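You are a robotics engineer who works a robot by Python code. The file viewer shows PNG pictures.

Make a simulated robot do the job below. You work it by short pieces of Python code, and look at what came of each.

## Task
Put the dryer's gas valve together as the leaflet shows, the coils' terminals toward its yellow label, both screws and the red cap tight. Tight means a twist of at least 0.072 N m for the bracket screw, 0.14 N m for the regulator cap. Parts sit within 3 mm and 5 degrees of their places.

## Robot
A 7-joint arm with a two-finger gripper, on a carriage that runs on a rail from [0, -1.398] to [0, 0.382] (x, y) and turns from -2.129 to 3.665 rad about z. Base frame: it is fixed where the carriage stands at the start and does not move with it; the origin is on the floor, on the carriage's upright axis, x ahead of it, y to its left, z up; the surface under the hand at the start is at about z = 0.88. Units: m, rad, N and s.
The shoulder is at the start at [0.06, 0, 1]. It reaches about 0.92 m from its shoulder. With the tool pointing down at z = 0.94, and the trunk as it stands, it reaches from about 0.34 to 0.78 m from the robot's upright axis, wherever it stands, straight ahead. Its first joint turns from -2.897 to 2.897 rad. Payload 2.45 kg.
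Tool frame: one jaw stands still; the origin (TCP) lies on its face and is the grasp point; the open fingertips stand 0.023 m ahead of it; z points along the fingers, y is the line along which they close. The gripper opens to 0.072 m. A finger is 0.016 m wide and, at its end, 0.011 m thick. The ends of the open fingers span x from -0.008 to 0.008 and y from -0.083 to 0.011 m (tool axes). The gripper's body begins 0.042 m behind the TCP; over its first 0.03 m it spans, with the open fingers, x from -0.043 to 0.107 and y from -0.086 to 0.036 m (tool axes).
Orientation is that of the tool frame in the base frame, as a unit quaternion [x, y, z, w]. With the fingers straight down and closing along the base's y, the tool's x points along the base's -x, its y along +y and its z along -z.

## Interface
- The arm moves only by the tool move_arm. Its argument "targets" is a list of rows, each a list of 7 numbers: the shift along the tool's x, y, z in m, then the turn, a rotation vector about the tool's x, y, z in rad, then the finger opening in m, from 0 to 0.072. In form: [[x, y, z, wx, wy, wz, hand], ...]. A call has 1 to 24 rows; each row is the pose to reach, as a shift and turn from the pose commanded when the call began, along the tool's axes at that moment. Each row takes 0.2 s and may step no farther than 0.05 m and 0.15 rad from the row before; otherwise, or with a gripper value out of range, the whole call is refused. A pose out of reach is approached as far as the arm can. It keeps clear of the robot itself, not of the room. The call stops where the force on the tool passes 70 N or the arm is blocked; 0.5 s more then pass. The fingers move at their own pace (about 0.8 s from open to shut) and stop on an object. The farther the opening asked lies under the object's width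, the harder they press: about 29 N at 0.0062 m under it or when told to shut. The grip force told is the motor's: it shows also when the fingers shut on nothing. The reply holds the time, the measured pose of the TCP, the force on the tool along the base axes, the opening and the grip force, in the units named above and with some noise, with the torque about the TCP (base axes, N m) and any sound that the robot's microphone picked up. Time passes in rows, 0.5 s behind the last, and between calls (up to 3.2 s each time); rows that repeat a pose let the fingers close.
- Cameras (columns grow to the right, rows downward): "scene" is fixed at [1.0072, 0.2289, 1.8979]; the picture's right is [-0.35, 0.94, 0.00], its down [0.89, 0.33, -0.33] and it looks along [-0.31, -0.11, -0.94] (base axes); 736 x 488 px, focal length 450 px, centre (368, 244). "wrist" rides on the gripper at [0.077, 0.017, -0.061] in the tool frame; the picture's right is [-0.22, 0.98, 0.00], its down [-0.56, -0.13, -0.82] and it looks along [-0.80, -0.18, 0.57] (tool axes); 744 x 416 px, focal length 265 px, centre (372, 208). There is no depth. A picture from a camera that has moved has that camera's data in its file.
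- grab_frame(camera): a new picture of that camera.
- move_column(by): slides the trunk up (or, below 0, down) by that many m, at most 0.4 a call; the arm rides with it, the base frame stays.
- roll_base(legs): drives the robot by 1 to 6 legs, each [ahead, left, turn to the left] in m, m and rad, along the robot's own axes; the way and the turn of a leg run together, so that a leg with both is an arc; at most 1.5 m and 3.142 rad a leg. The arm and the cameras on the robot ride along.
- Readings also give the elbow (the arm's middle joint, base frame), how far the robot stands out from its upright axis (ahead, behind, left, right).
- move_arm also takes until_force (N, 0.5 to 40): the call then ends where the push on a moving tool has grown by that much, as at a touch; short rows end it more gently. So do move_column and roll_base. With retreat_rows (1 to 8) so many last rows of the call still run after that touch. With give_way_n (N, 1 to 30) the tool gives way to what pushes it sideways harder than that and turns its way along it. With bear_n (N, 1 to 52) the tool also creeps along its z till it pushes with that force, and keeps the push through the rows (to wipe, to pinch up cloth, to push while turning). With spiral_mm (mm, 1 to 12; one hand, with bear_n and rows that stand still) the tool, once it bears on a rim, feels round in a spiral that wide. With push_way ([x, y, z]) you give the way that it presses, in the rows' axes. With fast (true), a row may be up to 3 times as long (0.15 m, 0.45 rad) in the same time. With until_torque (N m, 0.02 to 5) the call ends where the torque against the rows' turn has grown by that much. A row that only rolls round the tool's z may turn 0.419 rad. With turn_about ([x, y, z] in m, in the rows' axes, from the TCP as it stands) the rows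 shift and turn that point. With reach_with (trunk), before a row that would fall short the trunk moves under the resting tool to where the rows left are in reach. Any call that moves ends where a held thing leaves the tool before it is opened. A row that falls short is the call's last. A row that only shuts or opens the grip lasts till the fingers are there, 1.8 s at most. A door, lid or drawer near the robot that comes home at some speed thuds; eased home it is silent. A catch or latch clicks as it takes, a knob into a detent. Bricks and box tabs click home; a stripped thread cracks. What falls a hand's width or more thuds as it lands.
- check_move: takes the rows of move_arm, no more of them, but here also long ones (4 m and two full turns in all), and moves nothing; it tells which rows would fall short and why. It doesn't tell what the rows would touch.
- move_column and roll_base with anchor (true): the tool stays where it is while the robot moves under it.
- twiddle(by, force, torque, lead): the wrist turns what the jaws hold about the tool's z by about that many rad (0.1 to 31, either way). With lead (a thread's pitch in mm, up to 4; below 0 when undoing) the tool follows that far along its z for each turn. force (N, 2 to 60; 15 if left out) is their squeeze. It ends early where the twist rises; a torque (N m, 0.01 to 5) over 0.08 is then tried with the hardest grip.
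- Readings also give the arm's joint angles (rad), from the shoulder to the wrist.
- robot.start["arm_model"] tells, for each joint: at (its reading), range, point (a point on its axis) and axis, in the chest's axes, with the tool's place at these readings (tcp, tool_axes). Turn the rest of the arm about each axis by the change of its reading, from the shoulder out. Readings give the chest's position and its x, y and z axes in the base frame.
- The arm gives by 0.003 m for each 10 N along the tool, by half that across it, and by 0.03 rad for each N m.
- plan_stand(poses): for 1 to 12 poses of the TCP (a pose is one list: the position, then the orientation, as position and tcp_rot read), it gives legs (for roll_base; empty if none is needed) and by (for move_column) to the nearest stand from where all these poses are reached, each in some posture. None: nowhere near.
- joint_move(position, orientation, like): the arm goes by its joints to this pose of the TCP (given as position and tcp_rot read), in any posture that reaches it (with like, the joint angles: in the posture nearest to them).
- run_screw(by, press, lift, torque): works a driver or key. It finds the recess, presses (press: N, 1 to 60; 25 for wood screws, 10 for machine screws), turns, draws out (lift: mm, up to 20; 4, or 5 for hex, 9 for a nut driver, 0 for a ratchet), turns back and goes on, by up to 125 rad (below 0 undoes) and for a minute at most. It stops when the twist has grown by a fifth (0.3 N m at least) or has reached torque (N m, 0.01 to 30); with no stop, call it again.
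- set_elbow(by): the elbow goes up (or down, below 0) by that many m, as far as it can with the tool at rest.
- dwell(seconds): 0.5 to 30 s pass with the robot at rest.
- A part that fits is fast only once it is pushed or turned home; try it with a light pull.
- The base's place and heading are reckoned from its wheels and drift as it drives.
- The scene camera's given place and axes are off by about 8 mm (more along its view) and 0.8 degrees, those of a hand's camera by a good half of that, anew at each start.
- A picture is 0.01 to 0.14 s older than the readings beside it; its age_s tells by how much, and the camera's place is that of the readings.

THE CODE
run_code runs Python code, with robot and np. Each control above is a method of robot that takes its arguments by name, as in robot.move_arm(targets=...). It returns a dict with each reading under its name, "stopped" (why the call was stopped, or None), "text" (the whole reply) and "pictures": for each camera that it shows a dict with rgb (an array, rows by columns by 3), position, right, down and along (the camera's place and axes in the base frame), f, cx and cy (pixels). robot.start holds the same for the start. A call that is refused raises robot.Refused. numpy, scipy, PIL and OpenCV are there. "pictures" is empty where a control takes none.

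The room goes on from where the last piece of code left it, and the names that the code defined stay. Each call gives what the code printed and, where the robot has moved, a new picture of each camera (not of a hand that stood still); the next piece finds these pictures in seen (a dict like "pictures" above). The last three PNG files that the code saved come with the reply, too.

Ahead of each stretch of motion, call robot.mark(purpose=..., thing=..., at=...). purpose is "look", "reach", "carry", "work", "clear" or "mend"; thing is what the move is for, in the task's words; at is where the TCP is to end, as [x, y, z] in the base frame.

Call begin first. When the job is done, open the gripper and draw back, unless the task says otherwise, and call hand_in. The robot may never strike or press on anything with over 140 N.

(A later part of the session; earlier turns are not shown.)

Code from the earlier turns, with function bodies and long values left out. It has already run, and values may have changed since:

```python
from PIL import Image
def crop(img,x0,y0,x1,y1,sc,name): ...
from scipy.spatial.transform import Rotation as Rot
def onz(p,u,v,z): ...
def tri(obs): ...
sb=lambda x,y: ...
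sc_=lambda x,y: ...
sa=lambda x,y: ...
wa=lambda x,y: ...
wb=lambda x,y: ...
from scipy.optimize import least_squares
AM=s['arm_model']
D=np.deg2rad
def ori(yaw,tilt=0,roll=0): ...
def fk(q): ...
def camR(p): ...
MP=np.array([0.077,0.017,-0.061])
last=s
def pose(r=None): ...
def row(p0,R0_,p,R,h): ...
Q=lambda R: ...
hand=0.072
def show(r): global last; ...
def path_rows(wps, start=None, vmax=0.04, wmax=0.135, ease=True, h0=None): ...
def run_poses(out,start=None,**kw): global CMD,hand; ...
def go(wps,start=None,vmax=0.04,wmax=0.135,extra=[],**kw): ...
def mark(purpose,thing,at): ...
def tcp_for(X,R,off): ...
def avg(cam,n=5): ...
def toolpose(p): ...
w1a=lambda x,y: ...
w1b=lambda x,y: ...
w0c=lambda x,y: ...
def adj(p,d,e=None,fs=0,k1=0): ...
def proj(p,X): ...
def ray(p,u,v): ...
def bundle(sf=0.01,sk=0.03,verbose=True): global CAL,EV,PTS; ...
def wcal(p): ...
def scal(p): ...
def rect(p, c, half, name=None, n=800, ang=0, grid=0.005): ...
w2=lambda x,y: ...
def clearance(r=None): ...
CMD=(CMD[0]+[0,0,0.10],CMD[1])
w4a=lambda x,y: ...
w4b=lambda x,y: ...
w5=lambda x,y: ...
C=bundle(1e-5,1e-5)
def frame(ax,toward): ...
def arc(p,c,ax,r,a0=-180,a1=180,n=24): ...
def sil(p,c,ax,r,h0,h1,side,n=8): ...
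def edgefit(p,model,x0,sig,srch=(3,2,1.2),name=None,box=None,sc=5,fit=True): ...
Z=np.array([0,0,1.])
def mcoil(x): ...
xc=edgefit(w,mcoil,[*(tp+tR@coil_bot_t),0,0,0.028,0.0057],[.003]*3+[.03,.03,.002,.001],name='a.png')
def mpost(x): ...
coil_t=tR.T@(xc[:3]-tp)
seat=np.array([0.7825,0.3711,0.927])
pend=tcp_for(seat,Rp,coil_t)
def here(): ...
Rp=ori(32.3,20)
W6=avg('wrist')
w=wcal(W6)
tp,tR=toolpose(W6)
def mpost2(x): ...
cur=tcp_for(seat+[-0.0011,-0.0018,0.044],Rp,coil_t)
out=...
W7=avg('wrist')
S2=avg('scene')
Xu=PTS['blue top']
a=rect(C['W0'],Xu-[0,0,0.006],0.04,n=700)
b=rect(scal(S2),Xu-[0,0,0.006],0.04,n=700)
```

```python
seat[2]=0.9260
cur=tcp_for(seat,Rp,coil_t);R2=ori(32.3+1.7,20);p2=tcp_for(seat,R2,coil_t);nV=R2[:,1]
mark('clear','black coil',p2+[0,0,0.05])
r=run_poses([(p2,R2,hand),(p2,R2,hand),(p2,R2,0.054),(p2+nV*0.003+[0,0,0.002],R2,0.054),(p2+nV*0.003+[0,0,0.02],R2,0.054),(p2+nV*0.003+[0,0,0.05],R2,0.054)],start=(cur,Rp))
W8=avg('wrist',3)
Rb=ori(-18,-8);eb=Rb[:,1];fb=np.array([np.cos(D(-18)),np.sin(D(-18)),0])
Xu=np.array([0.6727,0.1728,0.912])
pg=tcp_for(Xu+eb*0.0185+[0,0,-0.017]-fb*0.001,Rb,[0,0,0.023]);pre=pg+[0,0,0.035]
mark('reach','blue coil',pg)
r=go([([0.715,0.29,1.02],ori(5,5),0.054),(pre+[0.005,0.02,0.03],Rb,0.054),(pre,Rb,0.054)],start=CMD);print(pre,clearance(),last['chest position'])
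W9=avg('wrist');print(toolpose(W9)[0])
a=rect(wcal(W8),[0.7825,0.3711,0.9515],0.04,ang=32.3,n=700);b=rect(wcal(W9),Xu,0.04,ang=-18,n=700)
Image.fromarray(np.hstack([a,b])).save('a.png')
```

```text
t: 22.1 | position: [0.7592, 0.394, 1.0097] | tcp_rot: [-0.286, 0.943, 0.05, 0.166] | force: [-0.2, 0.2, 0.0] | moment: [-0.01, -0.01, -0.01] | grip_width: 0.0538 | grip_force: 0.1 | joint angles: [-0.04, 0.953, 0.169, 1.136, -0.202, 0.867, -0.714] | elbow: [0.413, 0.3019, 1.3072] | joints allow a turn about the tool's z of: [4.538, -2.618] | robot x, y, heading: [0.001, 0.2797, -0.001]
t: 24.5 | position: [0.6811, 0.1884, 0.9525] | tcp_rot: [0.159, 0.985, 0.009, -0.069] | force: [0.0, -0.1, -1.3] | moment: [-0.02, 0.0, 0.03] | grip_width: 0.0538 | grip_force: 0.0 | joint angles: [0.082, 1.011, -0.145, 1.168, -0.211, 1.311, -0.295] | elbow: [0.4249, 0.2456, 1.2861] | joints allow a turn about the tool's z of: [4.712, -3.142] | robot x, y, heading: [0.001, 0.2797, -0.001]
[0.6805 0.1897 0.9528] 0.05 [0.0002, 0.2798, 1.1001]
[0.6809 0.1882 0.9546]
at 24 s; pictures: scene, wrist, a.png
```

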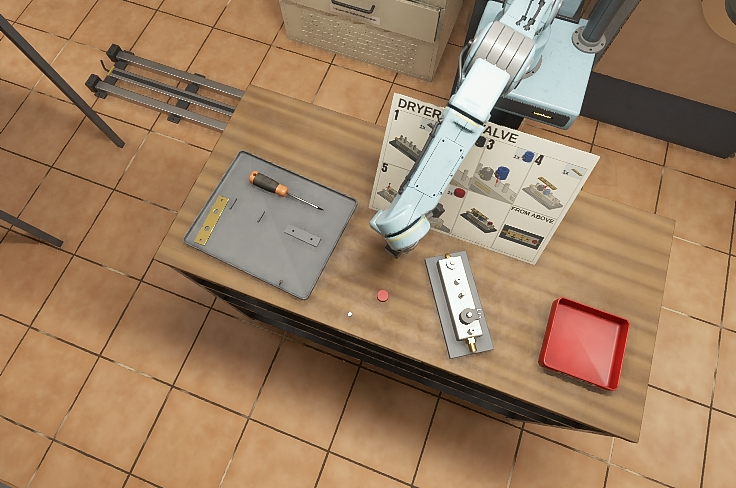

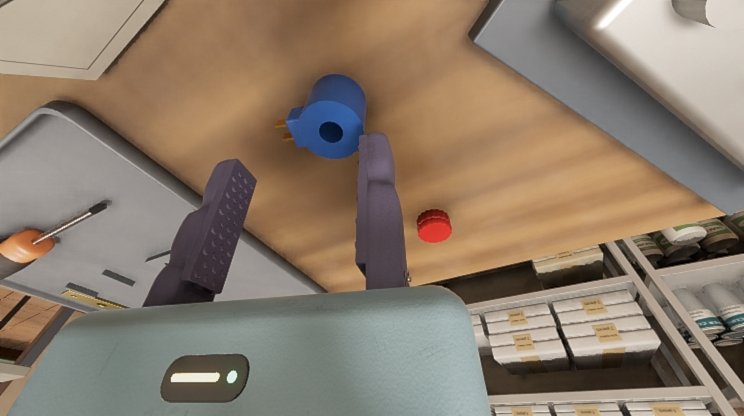

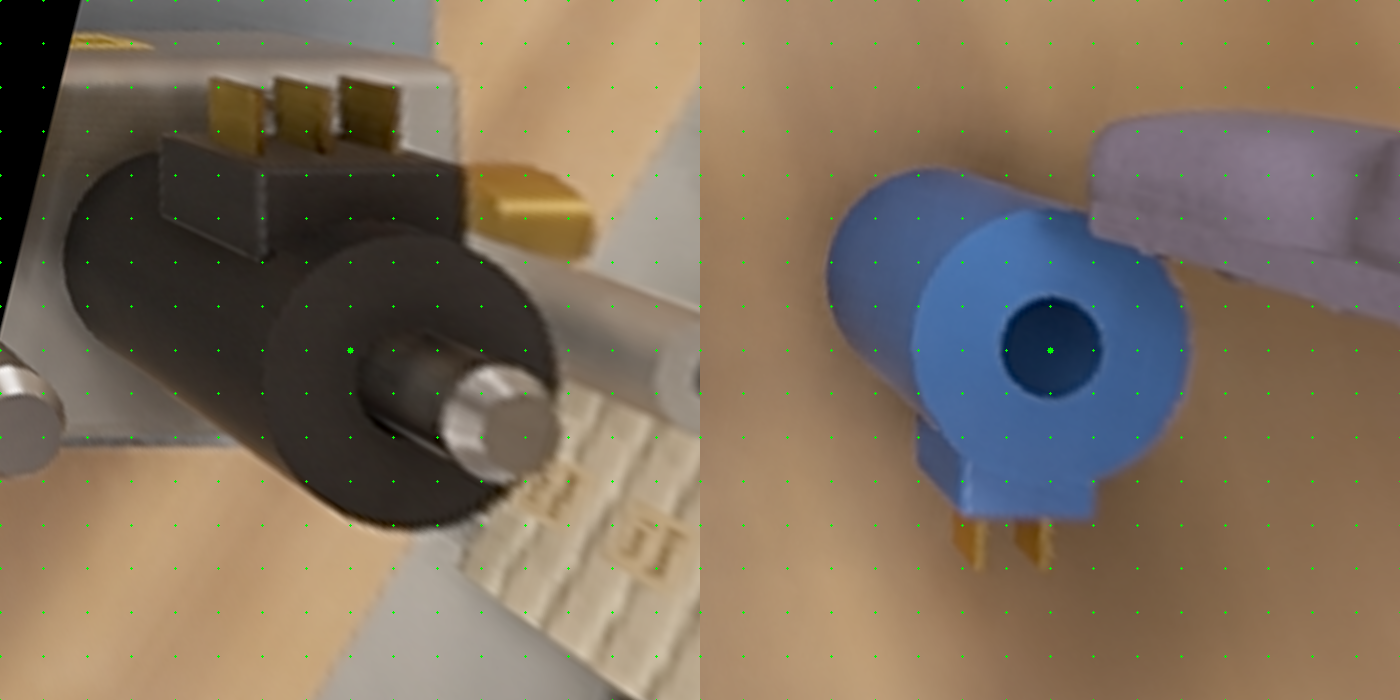

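```python
Rb=ori(-19.6,-8);eb=Rb[:,1]
pg=tcp_for(Xu+eb*0.0185+[0,0,-0.019]-fb*0.001,Rb,[0,0,0.023])
mark('reach','blue coil',pg)
r=go([(pg,Rb,0.054)],start=CMD,vmax=0.015,extra=[0.0415]);print(pg,clearance())
W10=avg('wrist');tp,tR=toolpose(W10);print(tp)
w=wcal(W10)
def mcoil(x):
    c=x[:3];ax=np.array([x[3],x[4],1.]);ax/=np.linalg.norm(ax);top=c+ax*x[5]
    return [arc(w,c,ax,0.016,-70,50),arc(w,top,ax,0.016,150,390),arc(w,top,ax,x[6])]
xc=edgefit(w,mcoil,[*(Xu+eb*0.001-[0,0,0.031]),0,0,0.03,0.0057],[.003]*3+[.02,.02,.0005,.001],srch=(5,3,1.2),name='a.png')
coil_t=tR.T@(xc[:3]-tp);print(coil_t)
rect(w,xc[:3]+[0,0,0.026],0.04,'b.png',ang=-19.6,n=700)
```

```text
t: 26.2 | position: [0.679, 0.1886, 0.9155] | tcp_rot: [0.168, 0.983, 0.009, -0.07] | force: [-0.5, -0.5, 0.5] | moment: [0.03, -0.03, 0.02] | grip_width: 0.0456 | grip_force: 19.6 | joint angles: [0.084, 1.066, -0.141, 1.171, -0.178, 1.241, -0.257] | elbow: [0.4311, 0.2429, 1.2632] | joints allow a turn about the tool's z of: [4.538, -3.142] | robot x, y, heading: [0.001, 0.2797, -0.001]
[0.681  0.1895 0.9158] 0.032
[0.6814 0.1887 0.9172]
fit [0.6739 0.1743 0.8811 0.002  0.0011 0.0299 0.0058] rms px 0.18 used 0.9
[-0.0028 -0.0158  0.0362]
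at 26 s; pictures: scene, wrist, a.png, b.png
```

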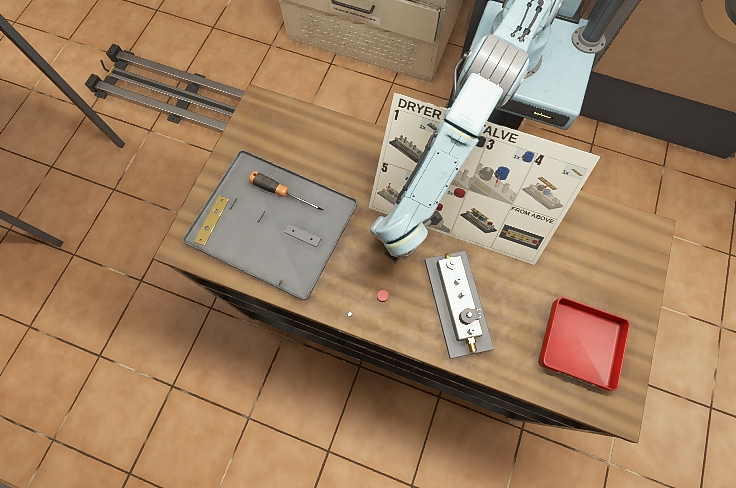

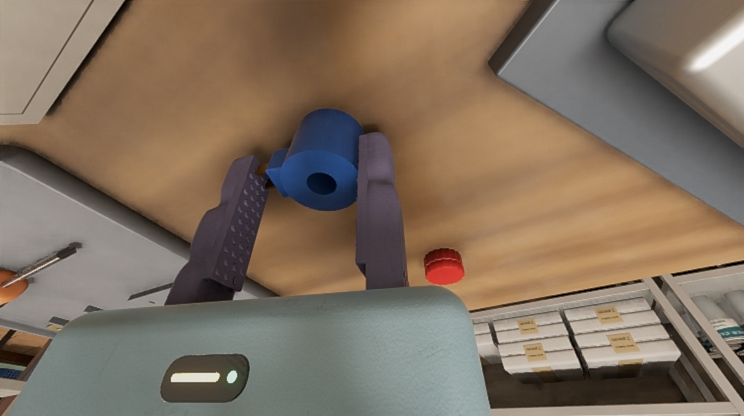

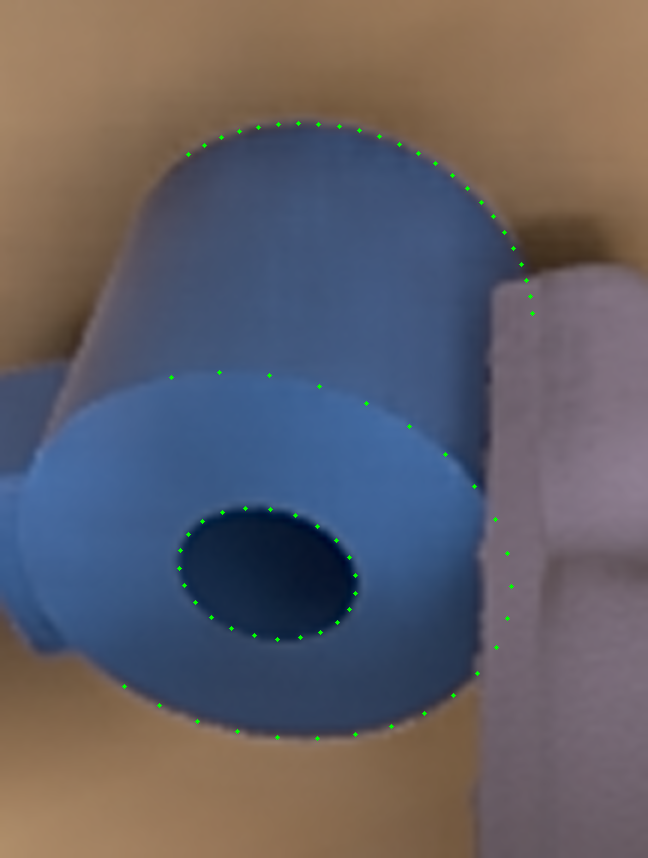

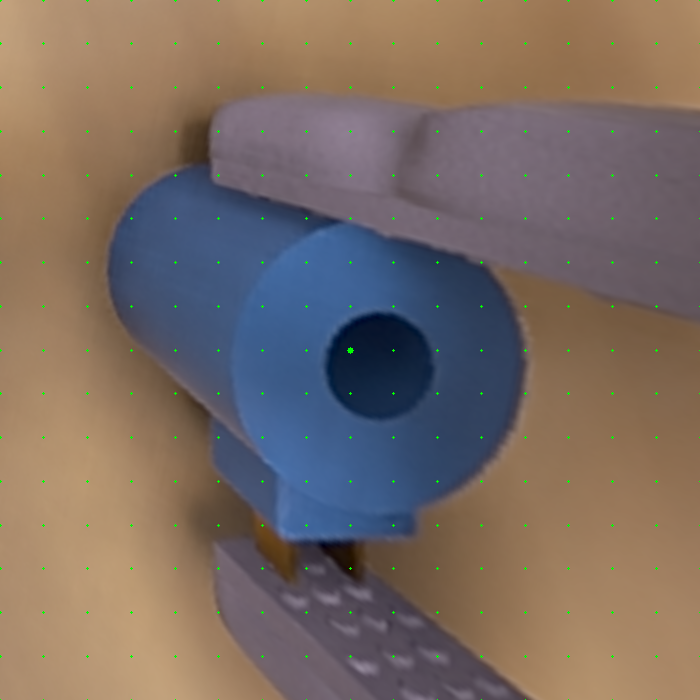

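```python
VA=32.2;uV=np.array([np.cos(D(VA)),np.sin(D(VA)),0]);nV=np.array([-uV[1],uV[0],0])
seatK=np.array([0.7826,0.3709,0.926]);seatB=seatK-uV*0.048
Rp=ori(VA-180,-8);pend=tcp_for(seatB,Rp,coil_t)
mark('carry','blue coil',pend)
r=go([(pg+[0,0,0.04],Rb,hand),([0.70,0.235,1.025],ori(-65,-8),hand),(pend+[0,0,0.068],Rp,hand)],start=CMD);print(pend+[0,0,0.068],clearance())
W11=avg('wrist');tp,tR=toolpose(W11);print(tp,Q(tR),Q(Rp))
w=wcal(W11)
def mv(x):
    c=x[:3];u=np.array([np.cos(x[3]),np.sin(x[3]),0]);k=c+u*0.048;n_=c-u*0.032
    return [arc(w,c+Z*0.038,Z,0.0039,n=16),arc(w,k+Z*0.038,Z,0.0039,n=16),arc(w,k+Z*0.03,Z,0.016),sil(w,c,Z,0.0055,0.003,0.03,1),sil(w,c,Z,0.0055,0.003,0.03,-1)]
edgefit(w,mv,[*seatB,D(VA)],[.001,.001,.001,.005],name='a.png',box=(210,0,440,170),sc=6,fit=False)
```

```text
t: 30.5 | position: [0.7495, 0.3299, 1.0297] | tcp_rot: [0.959, 0.276, 0.067, -0.019] | force: [0.6, -0.6, -0.3] | moment: [0.0, -0.02, 0.05] | grip_width: 0.0451 | grip_force: 19.4 | joint angles: [-0.342, 1.056, -0.707, 1.005, 0.346, 1.396, 1.876] | elbow: [0.4143, 0.3795, 1.2744] | joints allow a turn about the tool's z of: [1.92, -5.585] | robot x, y, heading: [0.001, 0.2797, -0.001]
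[0.7484 0.3307 1.0302] 0.059
[0.7499 0.3299 1.0299] [0.9585656497204268, 0.27689147580038925, 0.06445073744241135, -0.018141340861904876] [0.9584387444266576, 0.27663912874471885, 0.06702056584089713, -0.019344492331948522]
at 30 s; pictures: scene, wrist, a.png
```

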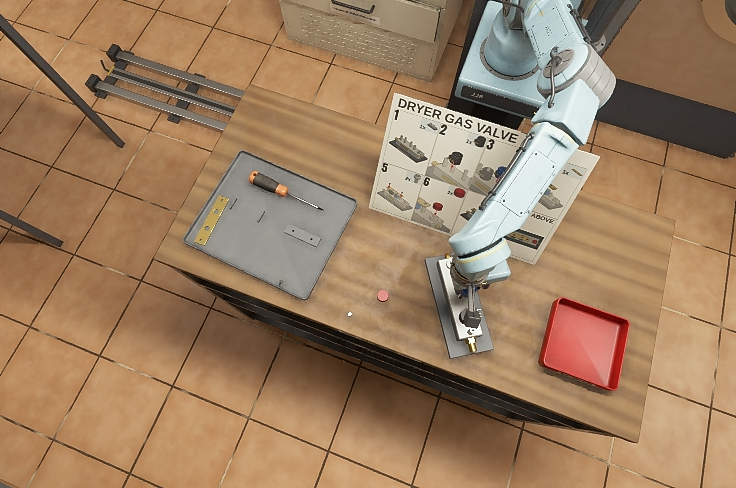

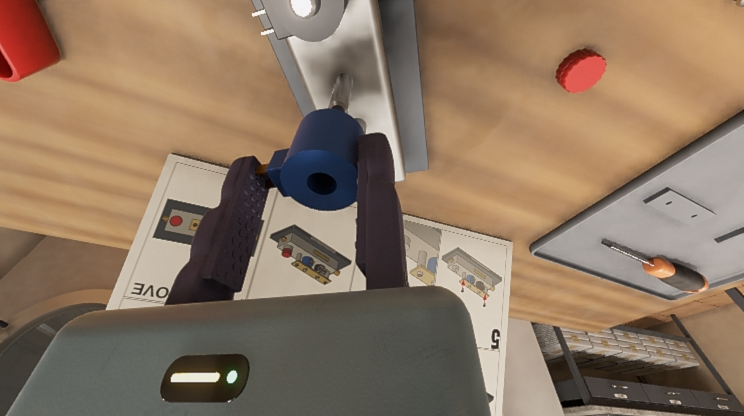

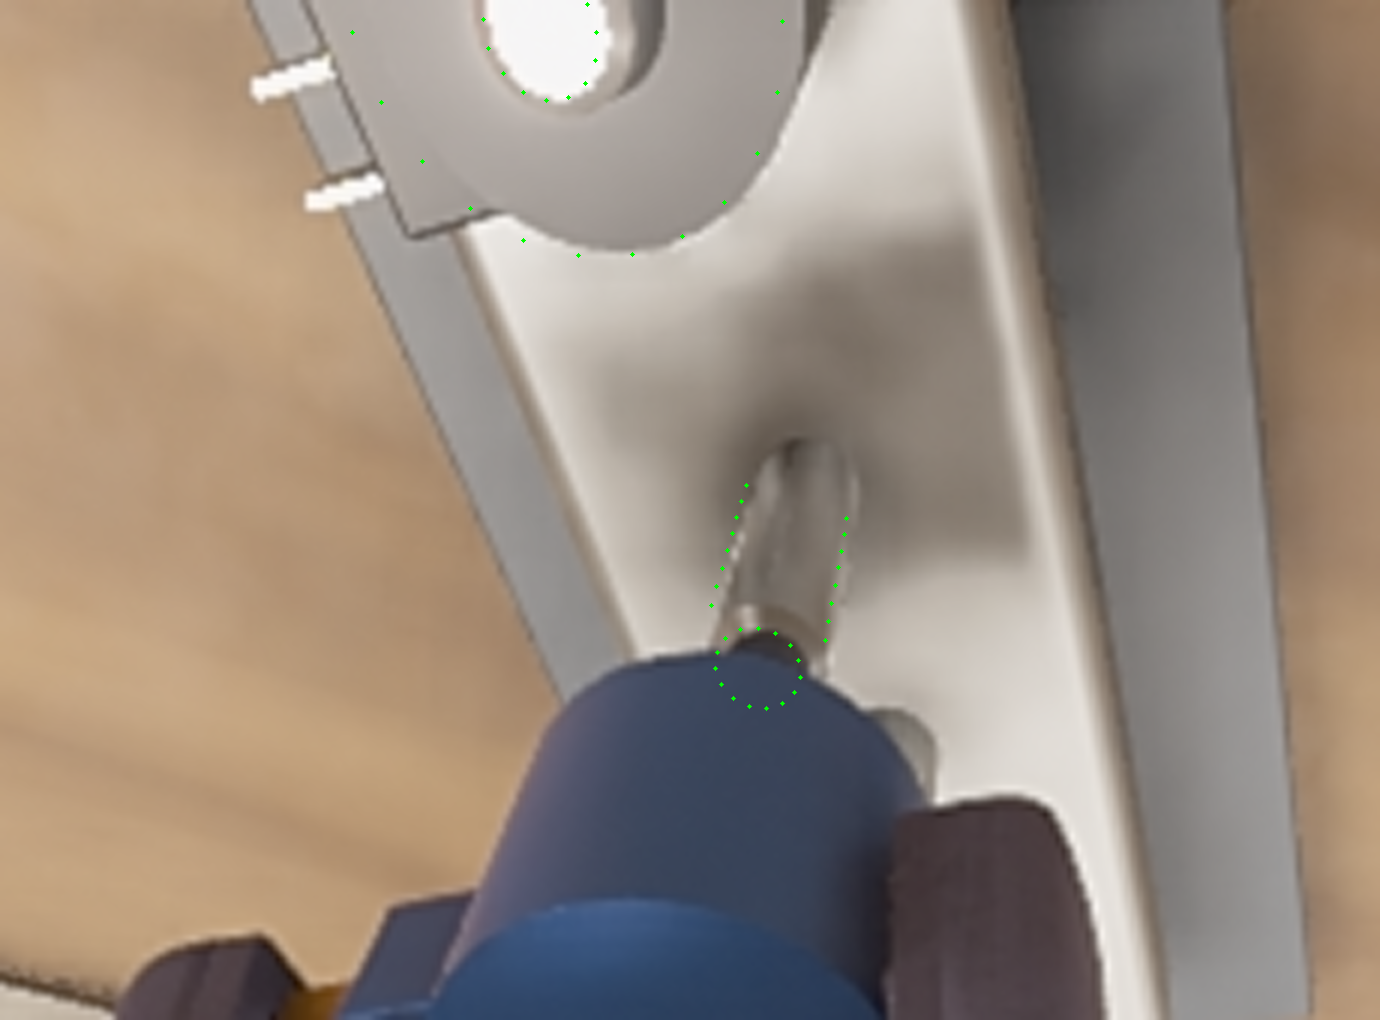

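```python
def mv(x):
    c=x[:3];u=np.array([np.cos(x[3]),np.sin(x[3]),0]);k=c+u*0.048
    return [arc(w,c+Z*0.038,Z,0.0039,-60,60,n=10),arc(w,k+Z*0.038,Z,0.0039,n=16),arc(w,k+Z*0.03,Z,0.016,100,230),sil(w,c,Z,0.0055,0.003,0.03,1),sil(w,c,Z,0.0055,0.003,0.03,-1)]
xp=edgefit(w,mv,[*(seatB-nV*0.0008),D(VA)],[.001,.001,.0007,.005],srch=(2,1.2),name='a.png',box=(210,0,440,170),sc=6)
xc=edgefit(w,mcoil,[*(tp+tR@coil_t),0,0,0.03,0.0057],[.003]*3+[.02,.02,.0005,.001],srch=(2,1.2))
print(tR.T@(xc[:3]-tp),coil_t,'delta',xp[:3]-xc[:3])
im=W11['rgb'][::-1,::-1]
crop(im,744-520,416-315,744-130,416-180,4,'b.png')
rect(w,seatK+[0,0,0.026]-uV*0.02,0.06,'c.png',ang=VA,n=800)
```

```text
fit [0.7425 0.3445 0.9269 0.5639] rms px 0.4 used 0.55
fit [ 0.7433  0.3442  0.9938 -0.0038  0.0071  0.0298  0.0058] rms px 0.24 used 0.89
[-0.0028 -0.0157  0.0361] [-0.0028 -0.0158  0.0362] delta [-0.0008  0.0003 -0.0669]
at 30 s; pictures: a.png, b.png, c.png
```

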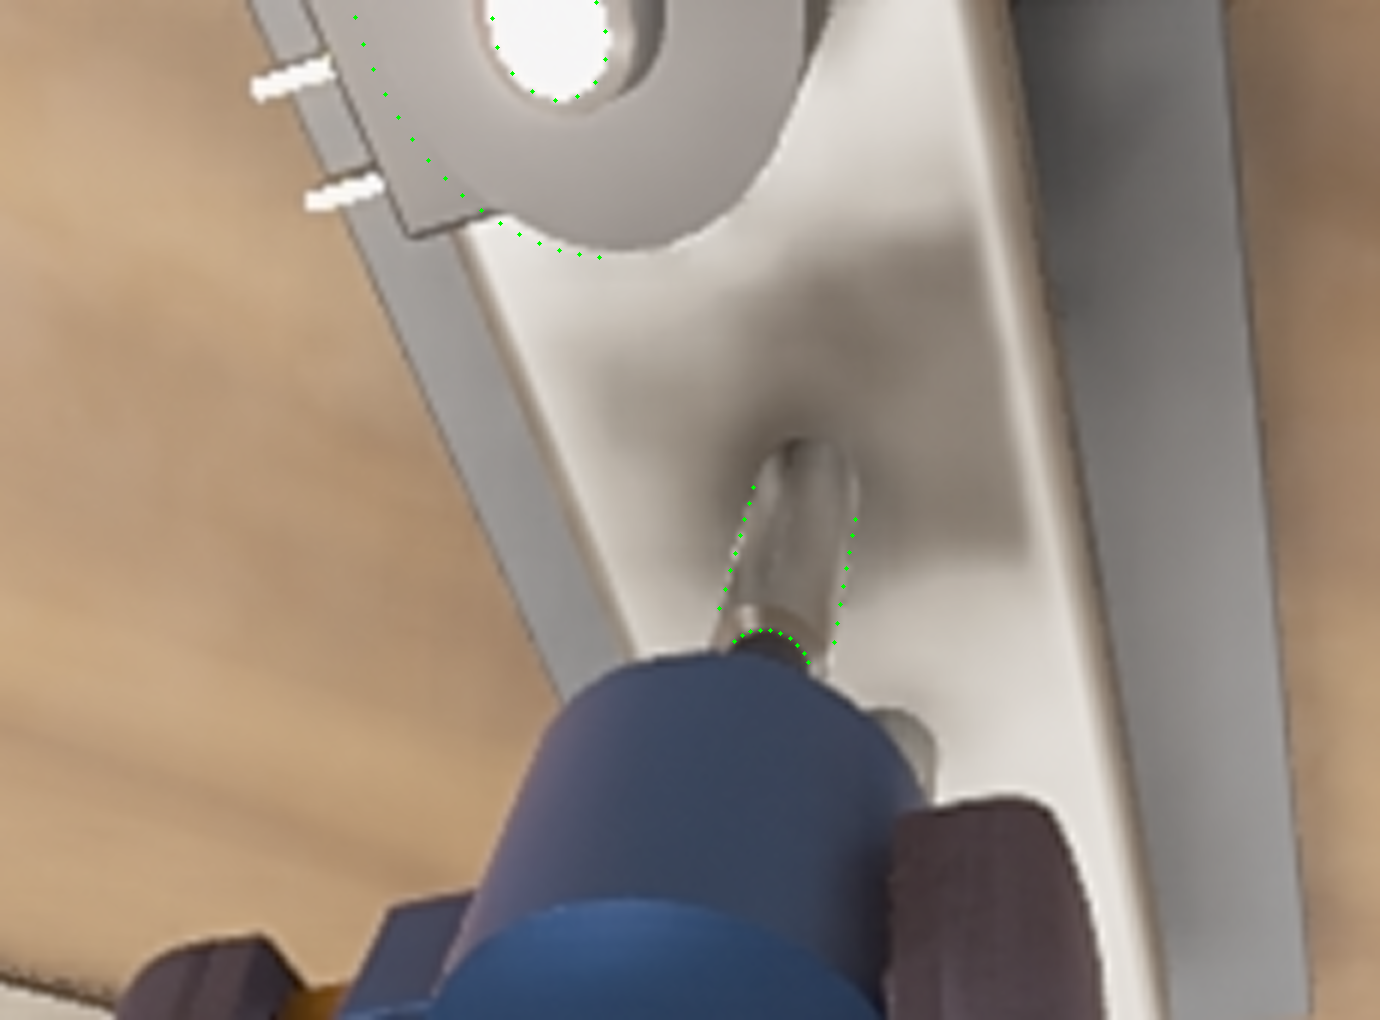

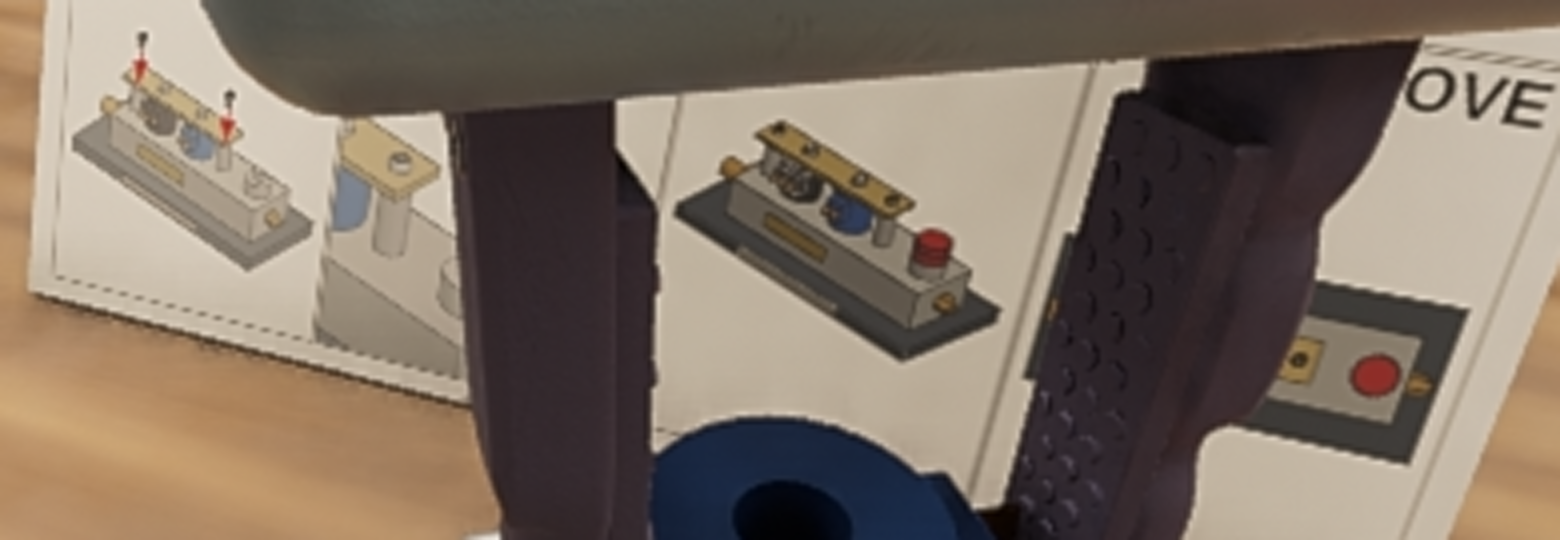

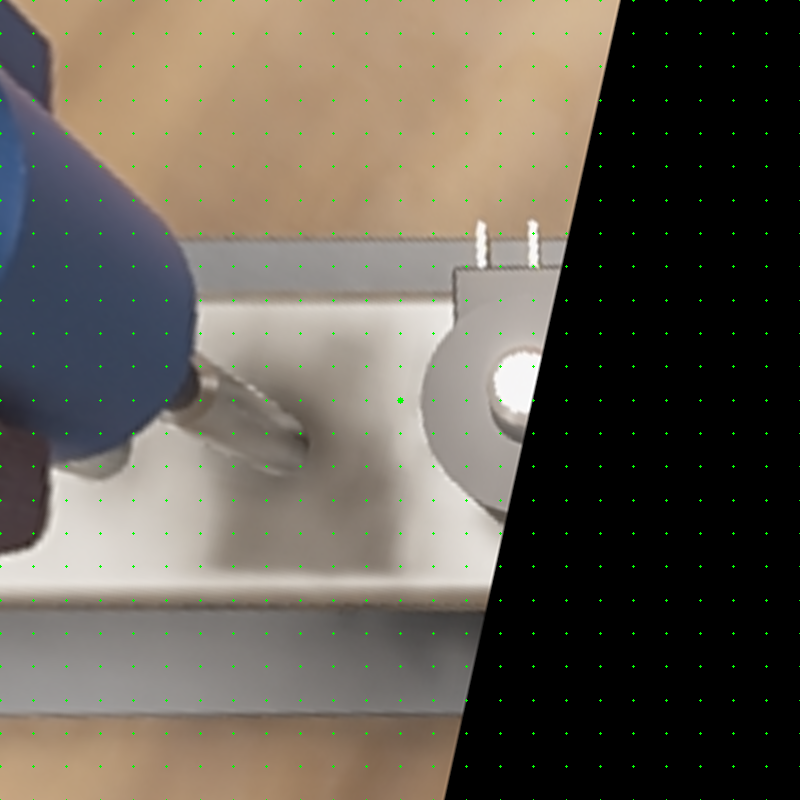

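```python
mark('carry','blue coil',pend)
show(robot.set_elbow(by=0.04));print(clearance())
W12=avg('wrist',3);tp,tR=toolpose(W12);w=wcal(W11);w['rgb']=W12['rgb'];tp,tR=toolpose(W11)
def mv(x):
    c=x[:3];u=np.array([np.cos(x[3]),np.sin(x[3]),0]);k=c+u*0.048
    return [arc(w,c+Z*0.038,Z,0.0039,-60,60,n=10),arc(w,k+Z*0.038,Z,0.0040,n=16),sil(w,c,Z,0.0055,0.003,0.03,1),sil(w,c,Z,0.0055,0.003,0.03,-1)]
xq=edgefit(w,mv,xp,[.001,.001,.0003,.003],srch=(3,2,1.2),name='a.png',box=(210,0,440,170),sc=4)
dl=xq[:3]-xc[:3];print(dl)
assert np.linalg.norm(dl[:2])<0.003
dl[2]=0;p0=CMD[0]
out=[(p0+dl-Z*h,Rp,hand) for h in list(np.arange(0.005,0.066,0.005))+[0.068,0.070,0.072]]
r=run_poses(out,start=CMD,until_force=6);print(pend,clearance())
W13=avg('wrist',3);rect(wcal(W13),seatB+[0,0,0.026]+uV*0.015,0.06,'b.png',ang=VA,n=800)
```

```text
t: 31.9 | position: [0.7492, 0.3291, 1.0287] | tcp_rot: [0.959, 0.276, 0.067, -0.019] | force: [-0.6, 1.1, -0.9] | moment: [0.0, 0.01, 0.03] | grip_width: 0.0451 | grip_force: 19.3 | joint angles: [-0.12, 0.967, -0.154, 1.009, -0.122, 1.25, 2.175] | elbow: [0.4106, 0.3177, 1.2979] | robot x, y, heading: [0.001, 0.2797, -0.001]
0.079
fit [0.7424 0.3462 0.9258 0.5253] rms px 0.29 used 0.69
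[-0.0009  0.002  -0.068 ]
t: 35.9 | position: [0.7487, 0.3302, 0.963] | tcp_rot: [0.959, 0.276, 0.067, -0.02] | force: [1.3, -1.2, -0.2] | moment: [0.04, -0.01, -0.01] | grip_width: 0.0451 | grip_force: 19.7 | joint angles: [-0.11, 1.042, -0.119, 1.063, -0.079, 1.087, 2.222] | elbow: [0.4263, 0.3163, 1.2715] | joints allow a turn about the tool's z of: [1.396, -5.76] | robot x, y, heading: [0.001, 0.2797, -0.001] | stopped in row 16: the force on the tool changed by as much as was asked; the commanded pose now lies on the row's line, as far along as the tool got
STOPPED stopped in row 16: the force on the tool changed by as much as was asked; the commanded pose now lies on the row's line, as far along as the tool got
[0.7484 0.3307 0.9622] 0.049
at 36 s; pictures: scene, wrist, a.png, b.png
```

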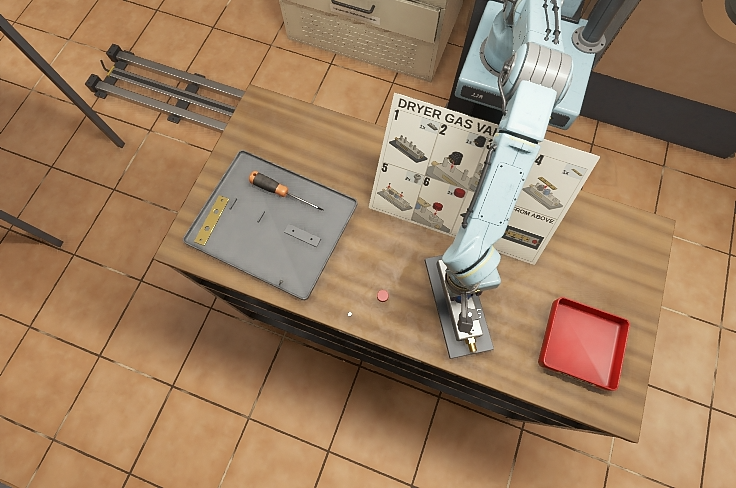

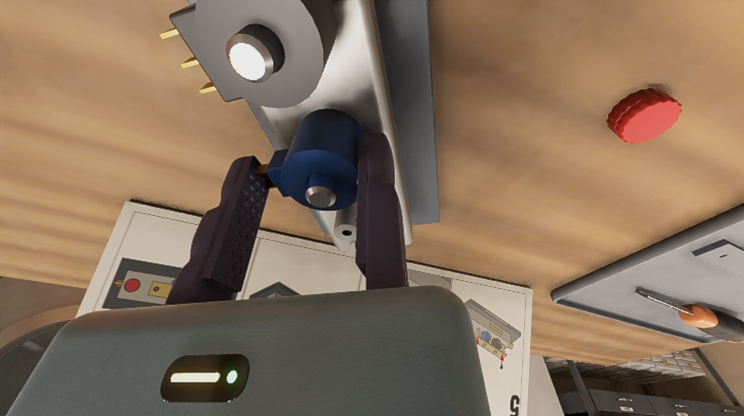

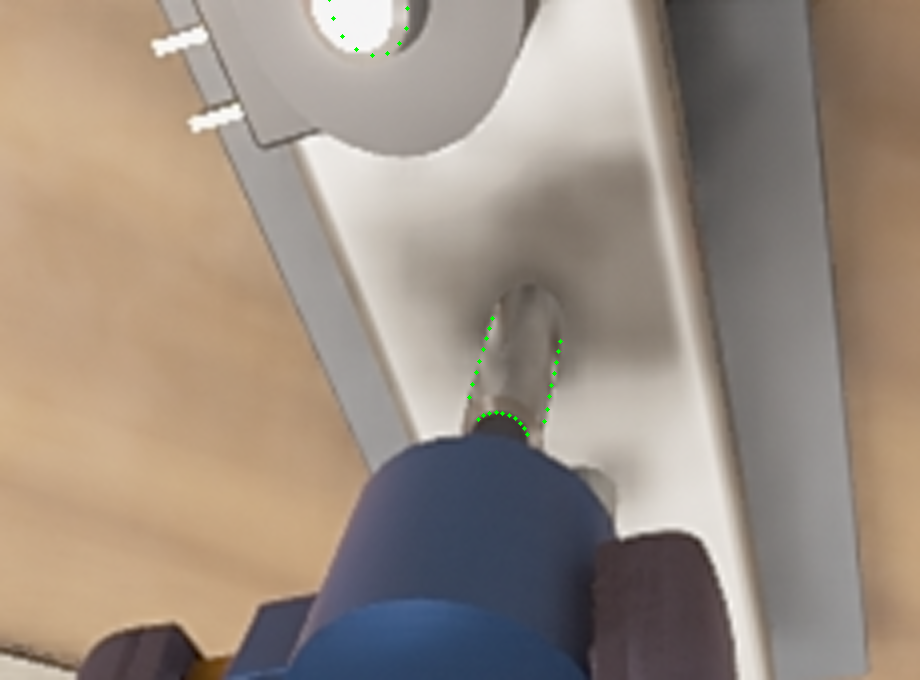

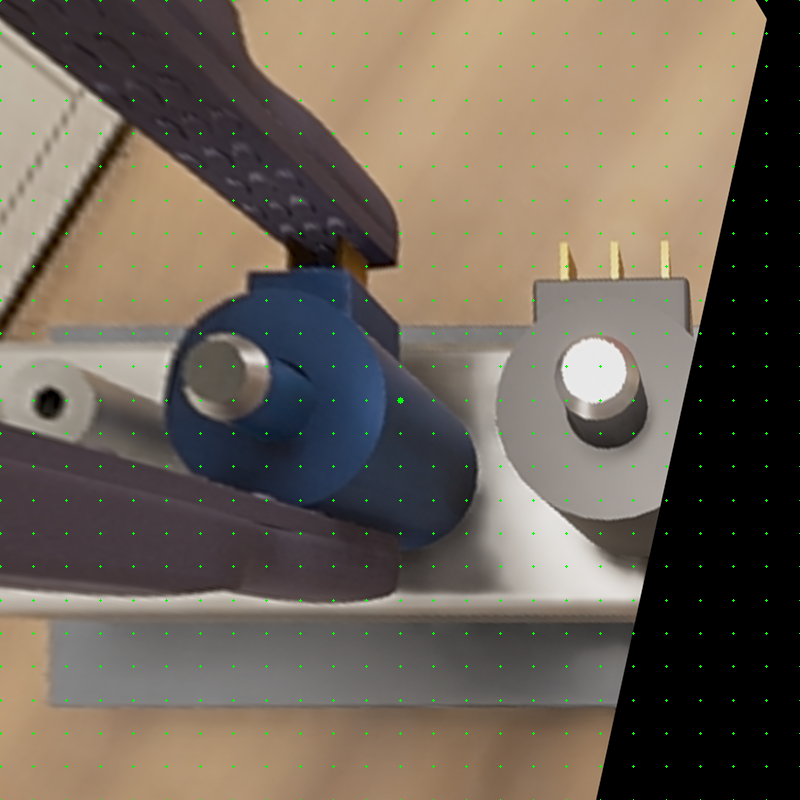

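```python
def chest(r=None):
    r=r or last; return np.array(r['chest position'])
def ik(p,R,ch=None,q3=0.0,q0=None):
    ch=chest() if ch is None else np.array(ch); q0=np.array(last['joint angles'] if q0 is None else q0,float)
    def f(q):
        pts,T=fk(q); return np.concatenate([(pts[7]+ch-p)*10,Rot.from_matrix(R.T@T).as_rotvec(),[(q[2]-q3)*0.05]])
    lo,hi=np.array(AM['range']).T; r=least_squares(f,np.clip(q0,lo+1e-3,hi-1e-3),bounds=(lo,hi)); return r.x,np.abs(r.fun[:6]).max()
LF=np.array([[0.596+(0.446-0.596)*a,y,0.885+0.263*a] for a in np.linspace(0,1,20) for y in np.linspace(0.072,0.495,40)])
def clq(q,ch):
    pts,_=fk(q);P_=pts+ch; S=np.concatenate([np.linspace(P_[1],P_[3],30),np.linspace(P_[3],P_[4],8),np.linspace(P_[4],P_[5],20)])
    return round(float(np.linalg.norm(S[:,None]-LF[None],axis=2).min()-0.06),3)
def clearance(r=None):
    r=r or last; return clq(r['joint angles'],chest(r))
def jpath(q1,q0=None,ch=None,n=7):
    q0=np.array(last['joint angles'] if q0 is None else q0);ch=chest() if ch is None else ch
    for f in np.linspace(0,1,n):
        q=q0+(q1-q0)*f;pts,T=fk(q);print('  tcp',pts[7]+ch,'z',T[:,2],'cam',pts[7]+ch+T@MP,'clear',clq(q,ch))
Xr=(PTS['br h1']+PTS['br h4'])/2;print(Xr)
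a=rect(C['W1'],[Xr[0],Xr[1],0.884],0.075,n=700);b=rect(scal(S2),[Xr[0],Xr[1],0.888],0.075,n=700)
Image.fromarray(np.hstack([a,b])).save('a.png')
a=rect(C['W0'],[Xr[0],Xr[1],0.884],0.075,n=700);b=rect(C['W2'],[Xr[0],Xr[1],0.884],0.075,n=700)
Image.fromarray(np.hstack([a,b])).save('b.png')
Rr=ori(-0.7,6);pgr=tcp_for([Xr[0],Xr[1]+0.0155,0.8852],Rr,[0,0,0.023])
qa,_=ik(pend+[0,0,0.05],Rp);q1,e_=ik(pgr+[0,0.43,0.10],Rr);print(q1,e_);jpath(q1,qa)
print([clq(q1,[0,y,1.1]) for y in (0.28,0.15,0,-0.15)])
```

```text
[ 0.7624 -0.2753  0.889 ]
[ 0.1602  1.063   0.      0.8621 -0.3503  1.3121 -0.5222] 1.6071144415263916e-10
  tcp [0.7484 0.3307 1.0122] z [ 0.1178  0.0742 -0.9903] cam [0.8148 0.3525 1.0833] clear 0.083
  tcp [0.7532 0.3046 1.0115] z [ 0.1172  0.0615 -0.9912] cam [0.8018 0.3556 1.082 ] clear 0.077
  tcp [0.7568 0.2781 1.0108] z [ 0.1161  0.0488 -0.992 ] cam [0.7777 0.3485 1.0782] clear 0.073
  tcp [0.7593 0.2514 1.0101] z [ 0.1142  0.0361 -0.9928] cam [0.7475 0.3279 1.073 ] clear 0.068
  tcp [0.7607 0.2245 1.0094] z [ 0.1116  0.0235 -0.9935] cam [0.7171 0.2928 1.0676] clear 0.063
  tcp [0.7609 0.1974 1.0088] z [ 0.1084  0.011  -0.994 ] cam [0.6922 0.2449 1.0631] clear 0.059
  tcp [0.76   0.1703 1.0081] z [ 0.1045 -0.0013 -0.9945] cam [0.6773 0.1883 1.0607] clear 0.055
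[0.053, 0.053, 0.109, 0.236]
at 36 s; pictures: a.png, b.png
```

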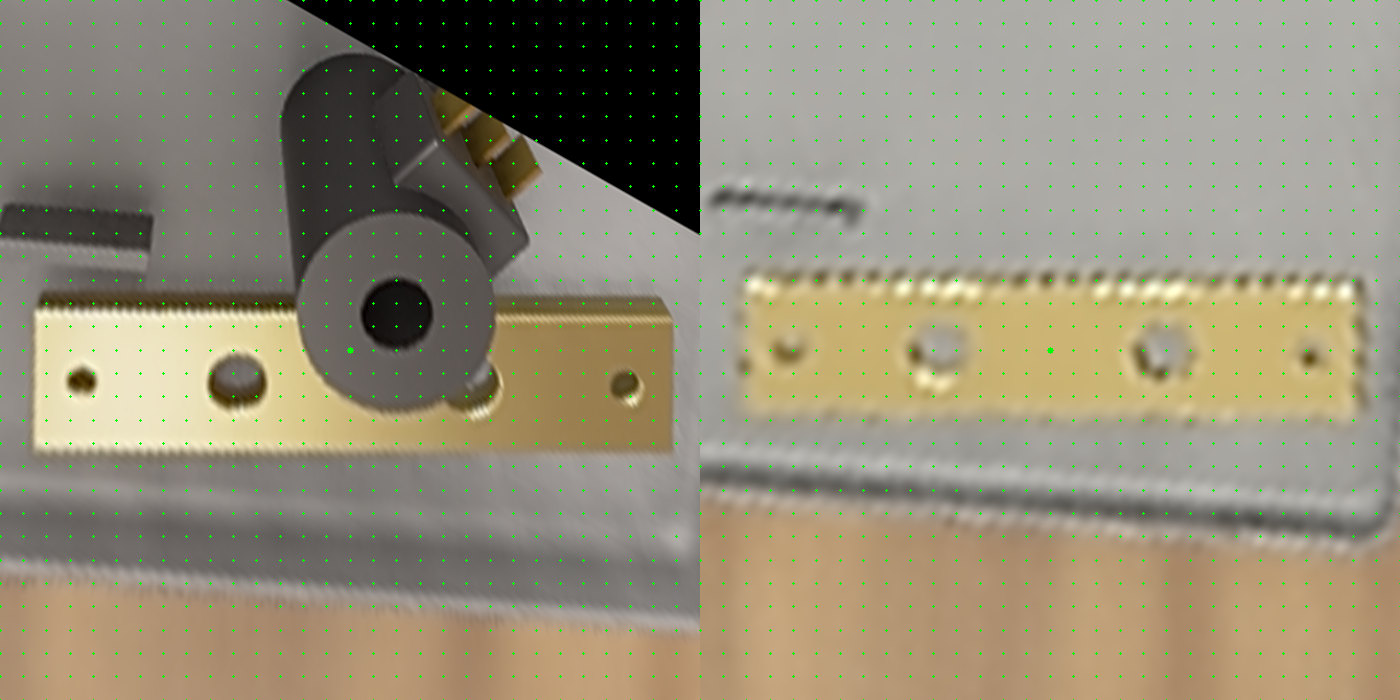

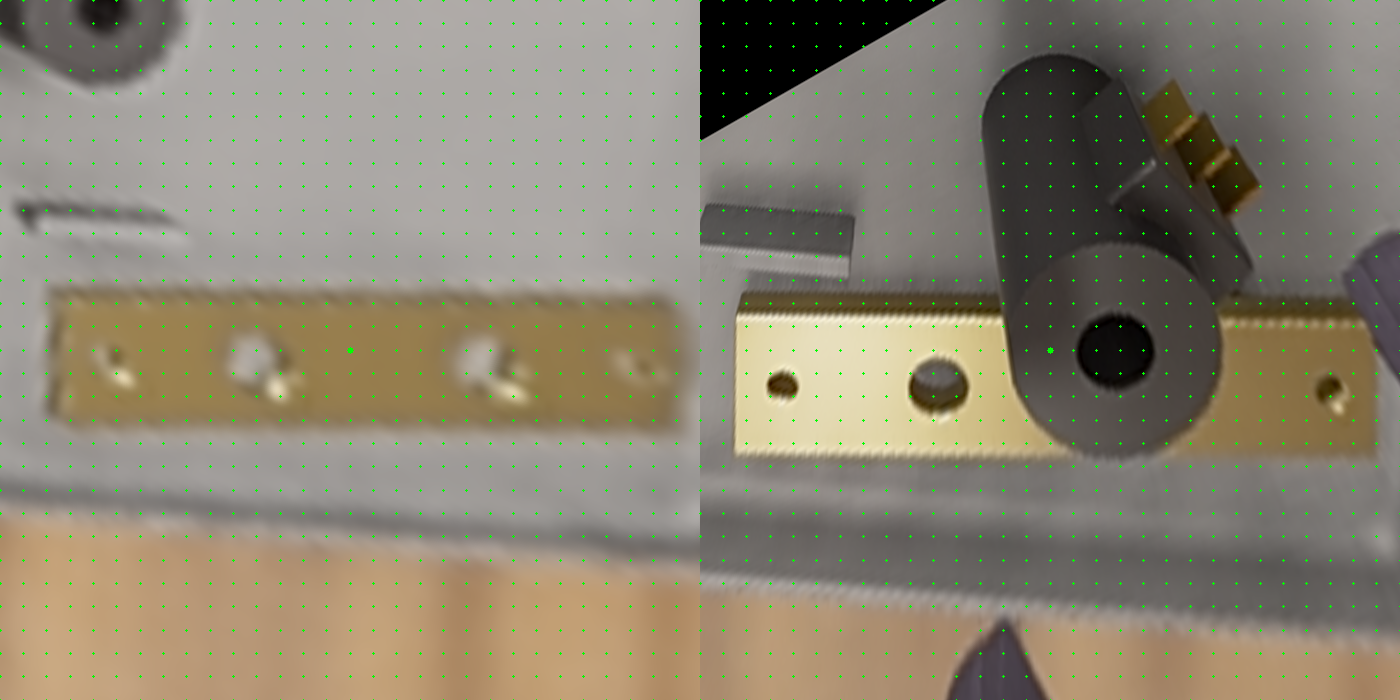

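```python
def jmove(p,R,q3=0.0,q0=None):
    global CMD
    q,e_=ik(np.array(p),R,q3=q3,q0=q0); assert e_<1e-3,e_
    r=robot.joint_move(position=[float(x) for x in p],orientation=Q(R),like=[float(x) for x in q]);show(r);CMD=(np.array(p),R);print('want',q,'clear',clearance());return r
def roll(dy):
    global CMD
    r=robot.roll_base(legs=[[0,float(dy),0]]);show(r);CMD=(CMD[0]+[0,dy,0],CMD[1]);print(CMD[0],chest(),clearance());return r
cur=tcp_for(seatB,Rp,coil_t);R2=ori(VA-180-1.2,-8);p2=tcp_for(seatB,R2,coil_t);y2=R2[:,1]
mark('clear','blue coil',p2+[0,0,0.055])
r=run_poses([(p2,R2,hand),(p2,R2,0.054),(p2+y2*0.003+[0,0,0.002],R2,0.054),(p2+y2*0.003+[0,0,0.022],R2,0.054),(p2+y2*0.003+[0,0,0.045],R2,0.054),(p2+y2*0.003+[0,0,0.055],R2,0.033)],start=(cur,Rp))
W14=avg('wrist',3)
Rr=ori(-0.7,5);pgr=tcp_for([Xr[0],Xr[1]+0.016,0.8860],Rr,[0,0,0.023])
mark('reach','bracket',pgr)
jmove(pgr+[0,0.43,0.10],Rr)
assert clearance()>0.04
roll(-0.43)
W15=avg('wrist',3)
r=go([(pgr+[0,0,0.022],Rr,0.033)],start=CMD,vmax=0.03);print(CMD[0])
W16=avg('wrist');print(toolpose(W16)[0])
a=rect(wcal(W15),Xr,0.075,n=700);b=rect(wcal(W16),Xr,0.075,n=700)
Image.fromarray(np.hstack([a,b])).save('a.png')
rect(wcal(W14),seatB+[0,0,0.026]+uV*0.0,0.08,'b.png',ang=VA,n=900)
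```

```text
t: 37.8 | position: [0.7478, 0.328, 1.0171] | tcp_rot: [0.962, 0.264, 0.067, -0.02] | force: [0.1, -0.4, 0.7] | moment: [-0.03, -0.01, 0.0] | grip_width: 0.0334 | grip_force: 0.1 | joint angles: [-0.117, 0.977, -0.148, 1.028, -0.108, 1.208, 2.208] | elbow: [0.4179, 0.3174, 1.2958] | joints allow a turn about the tool's z of: [1.571, -5.585] | robot x, y, heading: [0.001, 0.2797, -0.001]
t: 42.6 | position: [0.7601, 0.1709, 1.0095] | tcp_rot: [0.005, 0.999, -0.001, 0.043] | force: [0.2, 0.3, 0.4] | moment: [0.01, -0.02, -0.01] | grip_width: 0.0334 | grip_force: 0.0 | joint angles: [0.171, 1.073, 0.035, 0.831, -0.407, 1.361, -0.522] | elbow: [0.431, 0.2182, 1.2604] | robot x, y, heading: [0.001, 0.2797, -0.001]
want [ 0.1587  1.0759  0.      0.8308 -0.369   1.3563 -0.5346] clear 0.051
t: 45.5 | position: [0.7601, -0.262, 1.0083] | tcp_rot: [0.005, 0.999, -0.001, 0.043] | force: [0.0, 0.0, -0.1] | moment: [-0.02, 0.0, 0.0] | grip_width: 0.0334 | grip_force: 0.0 | joint angles: [0.169, 1.072, 0.035, 0.836, -0.405, 1.358, -0.52] | elbow: [0.4299, -0.2153, 1.2589] | robot x, y, heading: [-0.0023, -0.1507, 0.003]
[ 0.7604 -0.2592  1.0089] [-0.0001 -0.1543  1.0992] 0.241
t: 46.7 | position: [0.7601, -0.2628, 0.9305] | tcp_rot: [0.005, 0.999, -0.001, 0.043] | force: [0.4, -0.6, 0.8] | moment: [0.02, 0.05, 0.0] | grip_width: 0.0334 | grip_force: 0.2 | joint angles: [0.175, 1.161, 0.044, 0.888, -0.36, 1.183, -0.456] | elbow: [0.4405, -0.2189, 1.2261] | joints allow a turn about the tool's z of: [4.014, -2.793] | robot x, y, heading: [-0.0022, -0.1512, 0.003]
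[ 0.7604 -0.2592  0.9309]
[ 0.7605 -0.2623  0.9316]
at 47 s; pictures: scene, wrist, a.png, b.png
```

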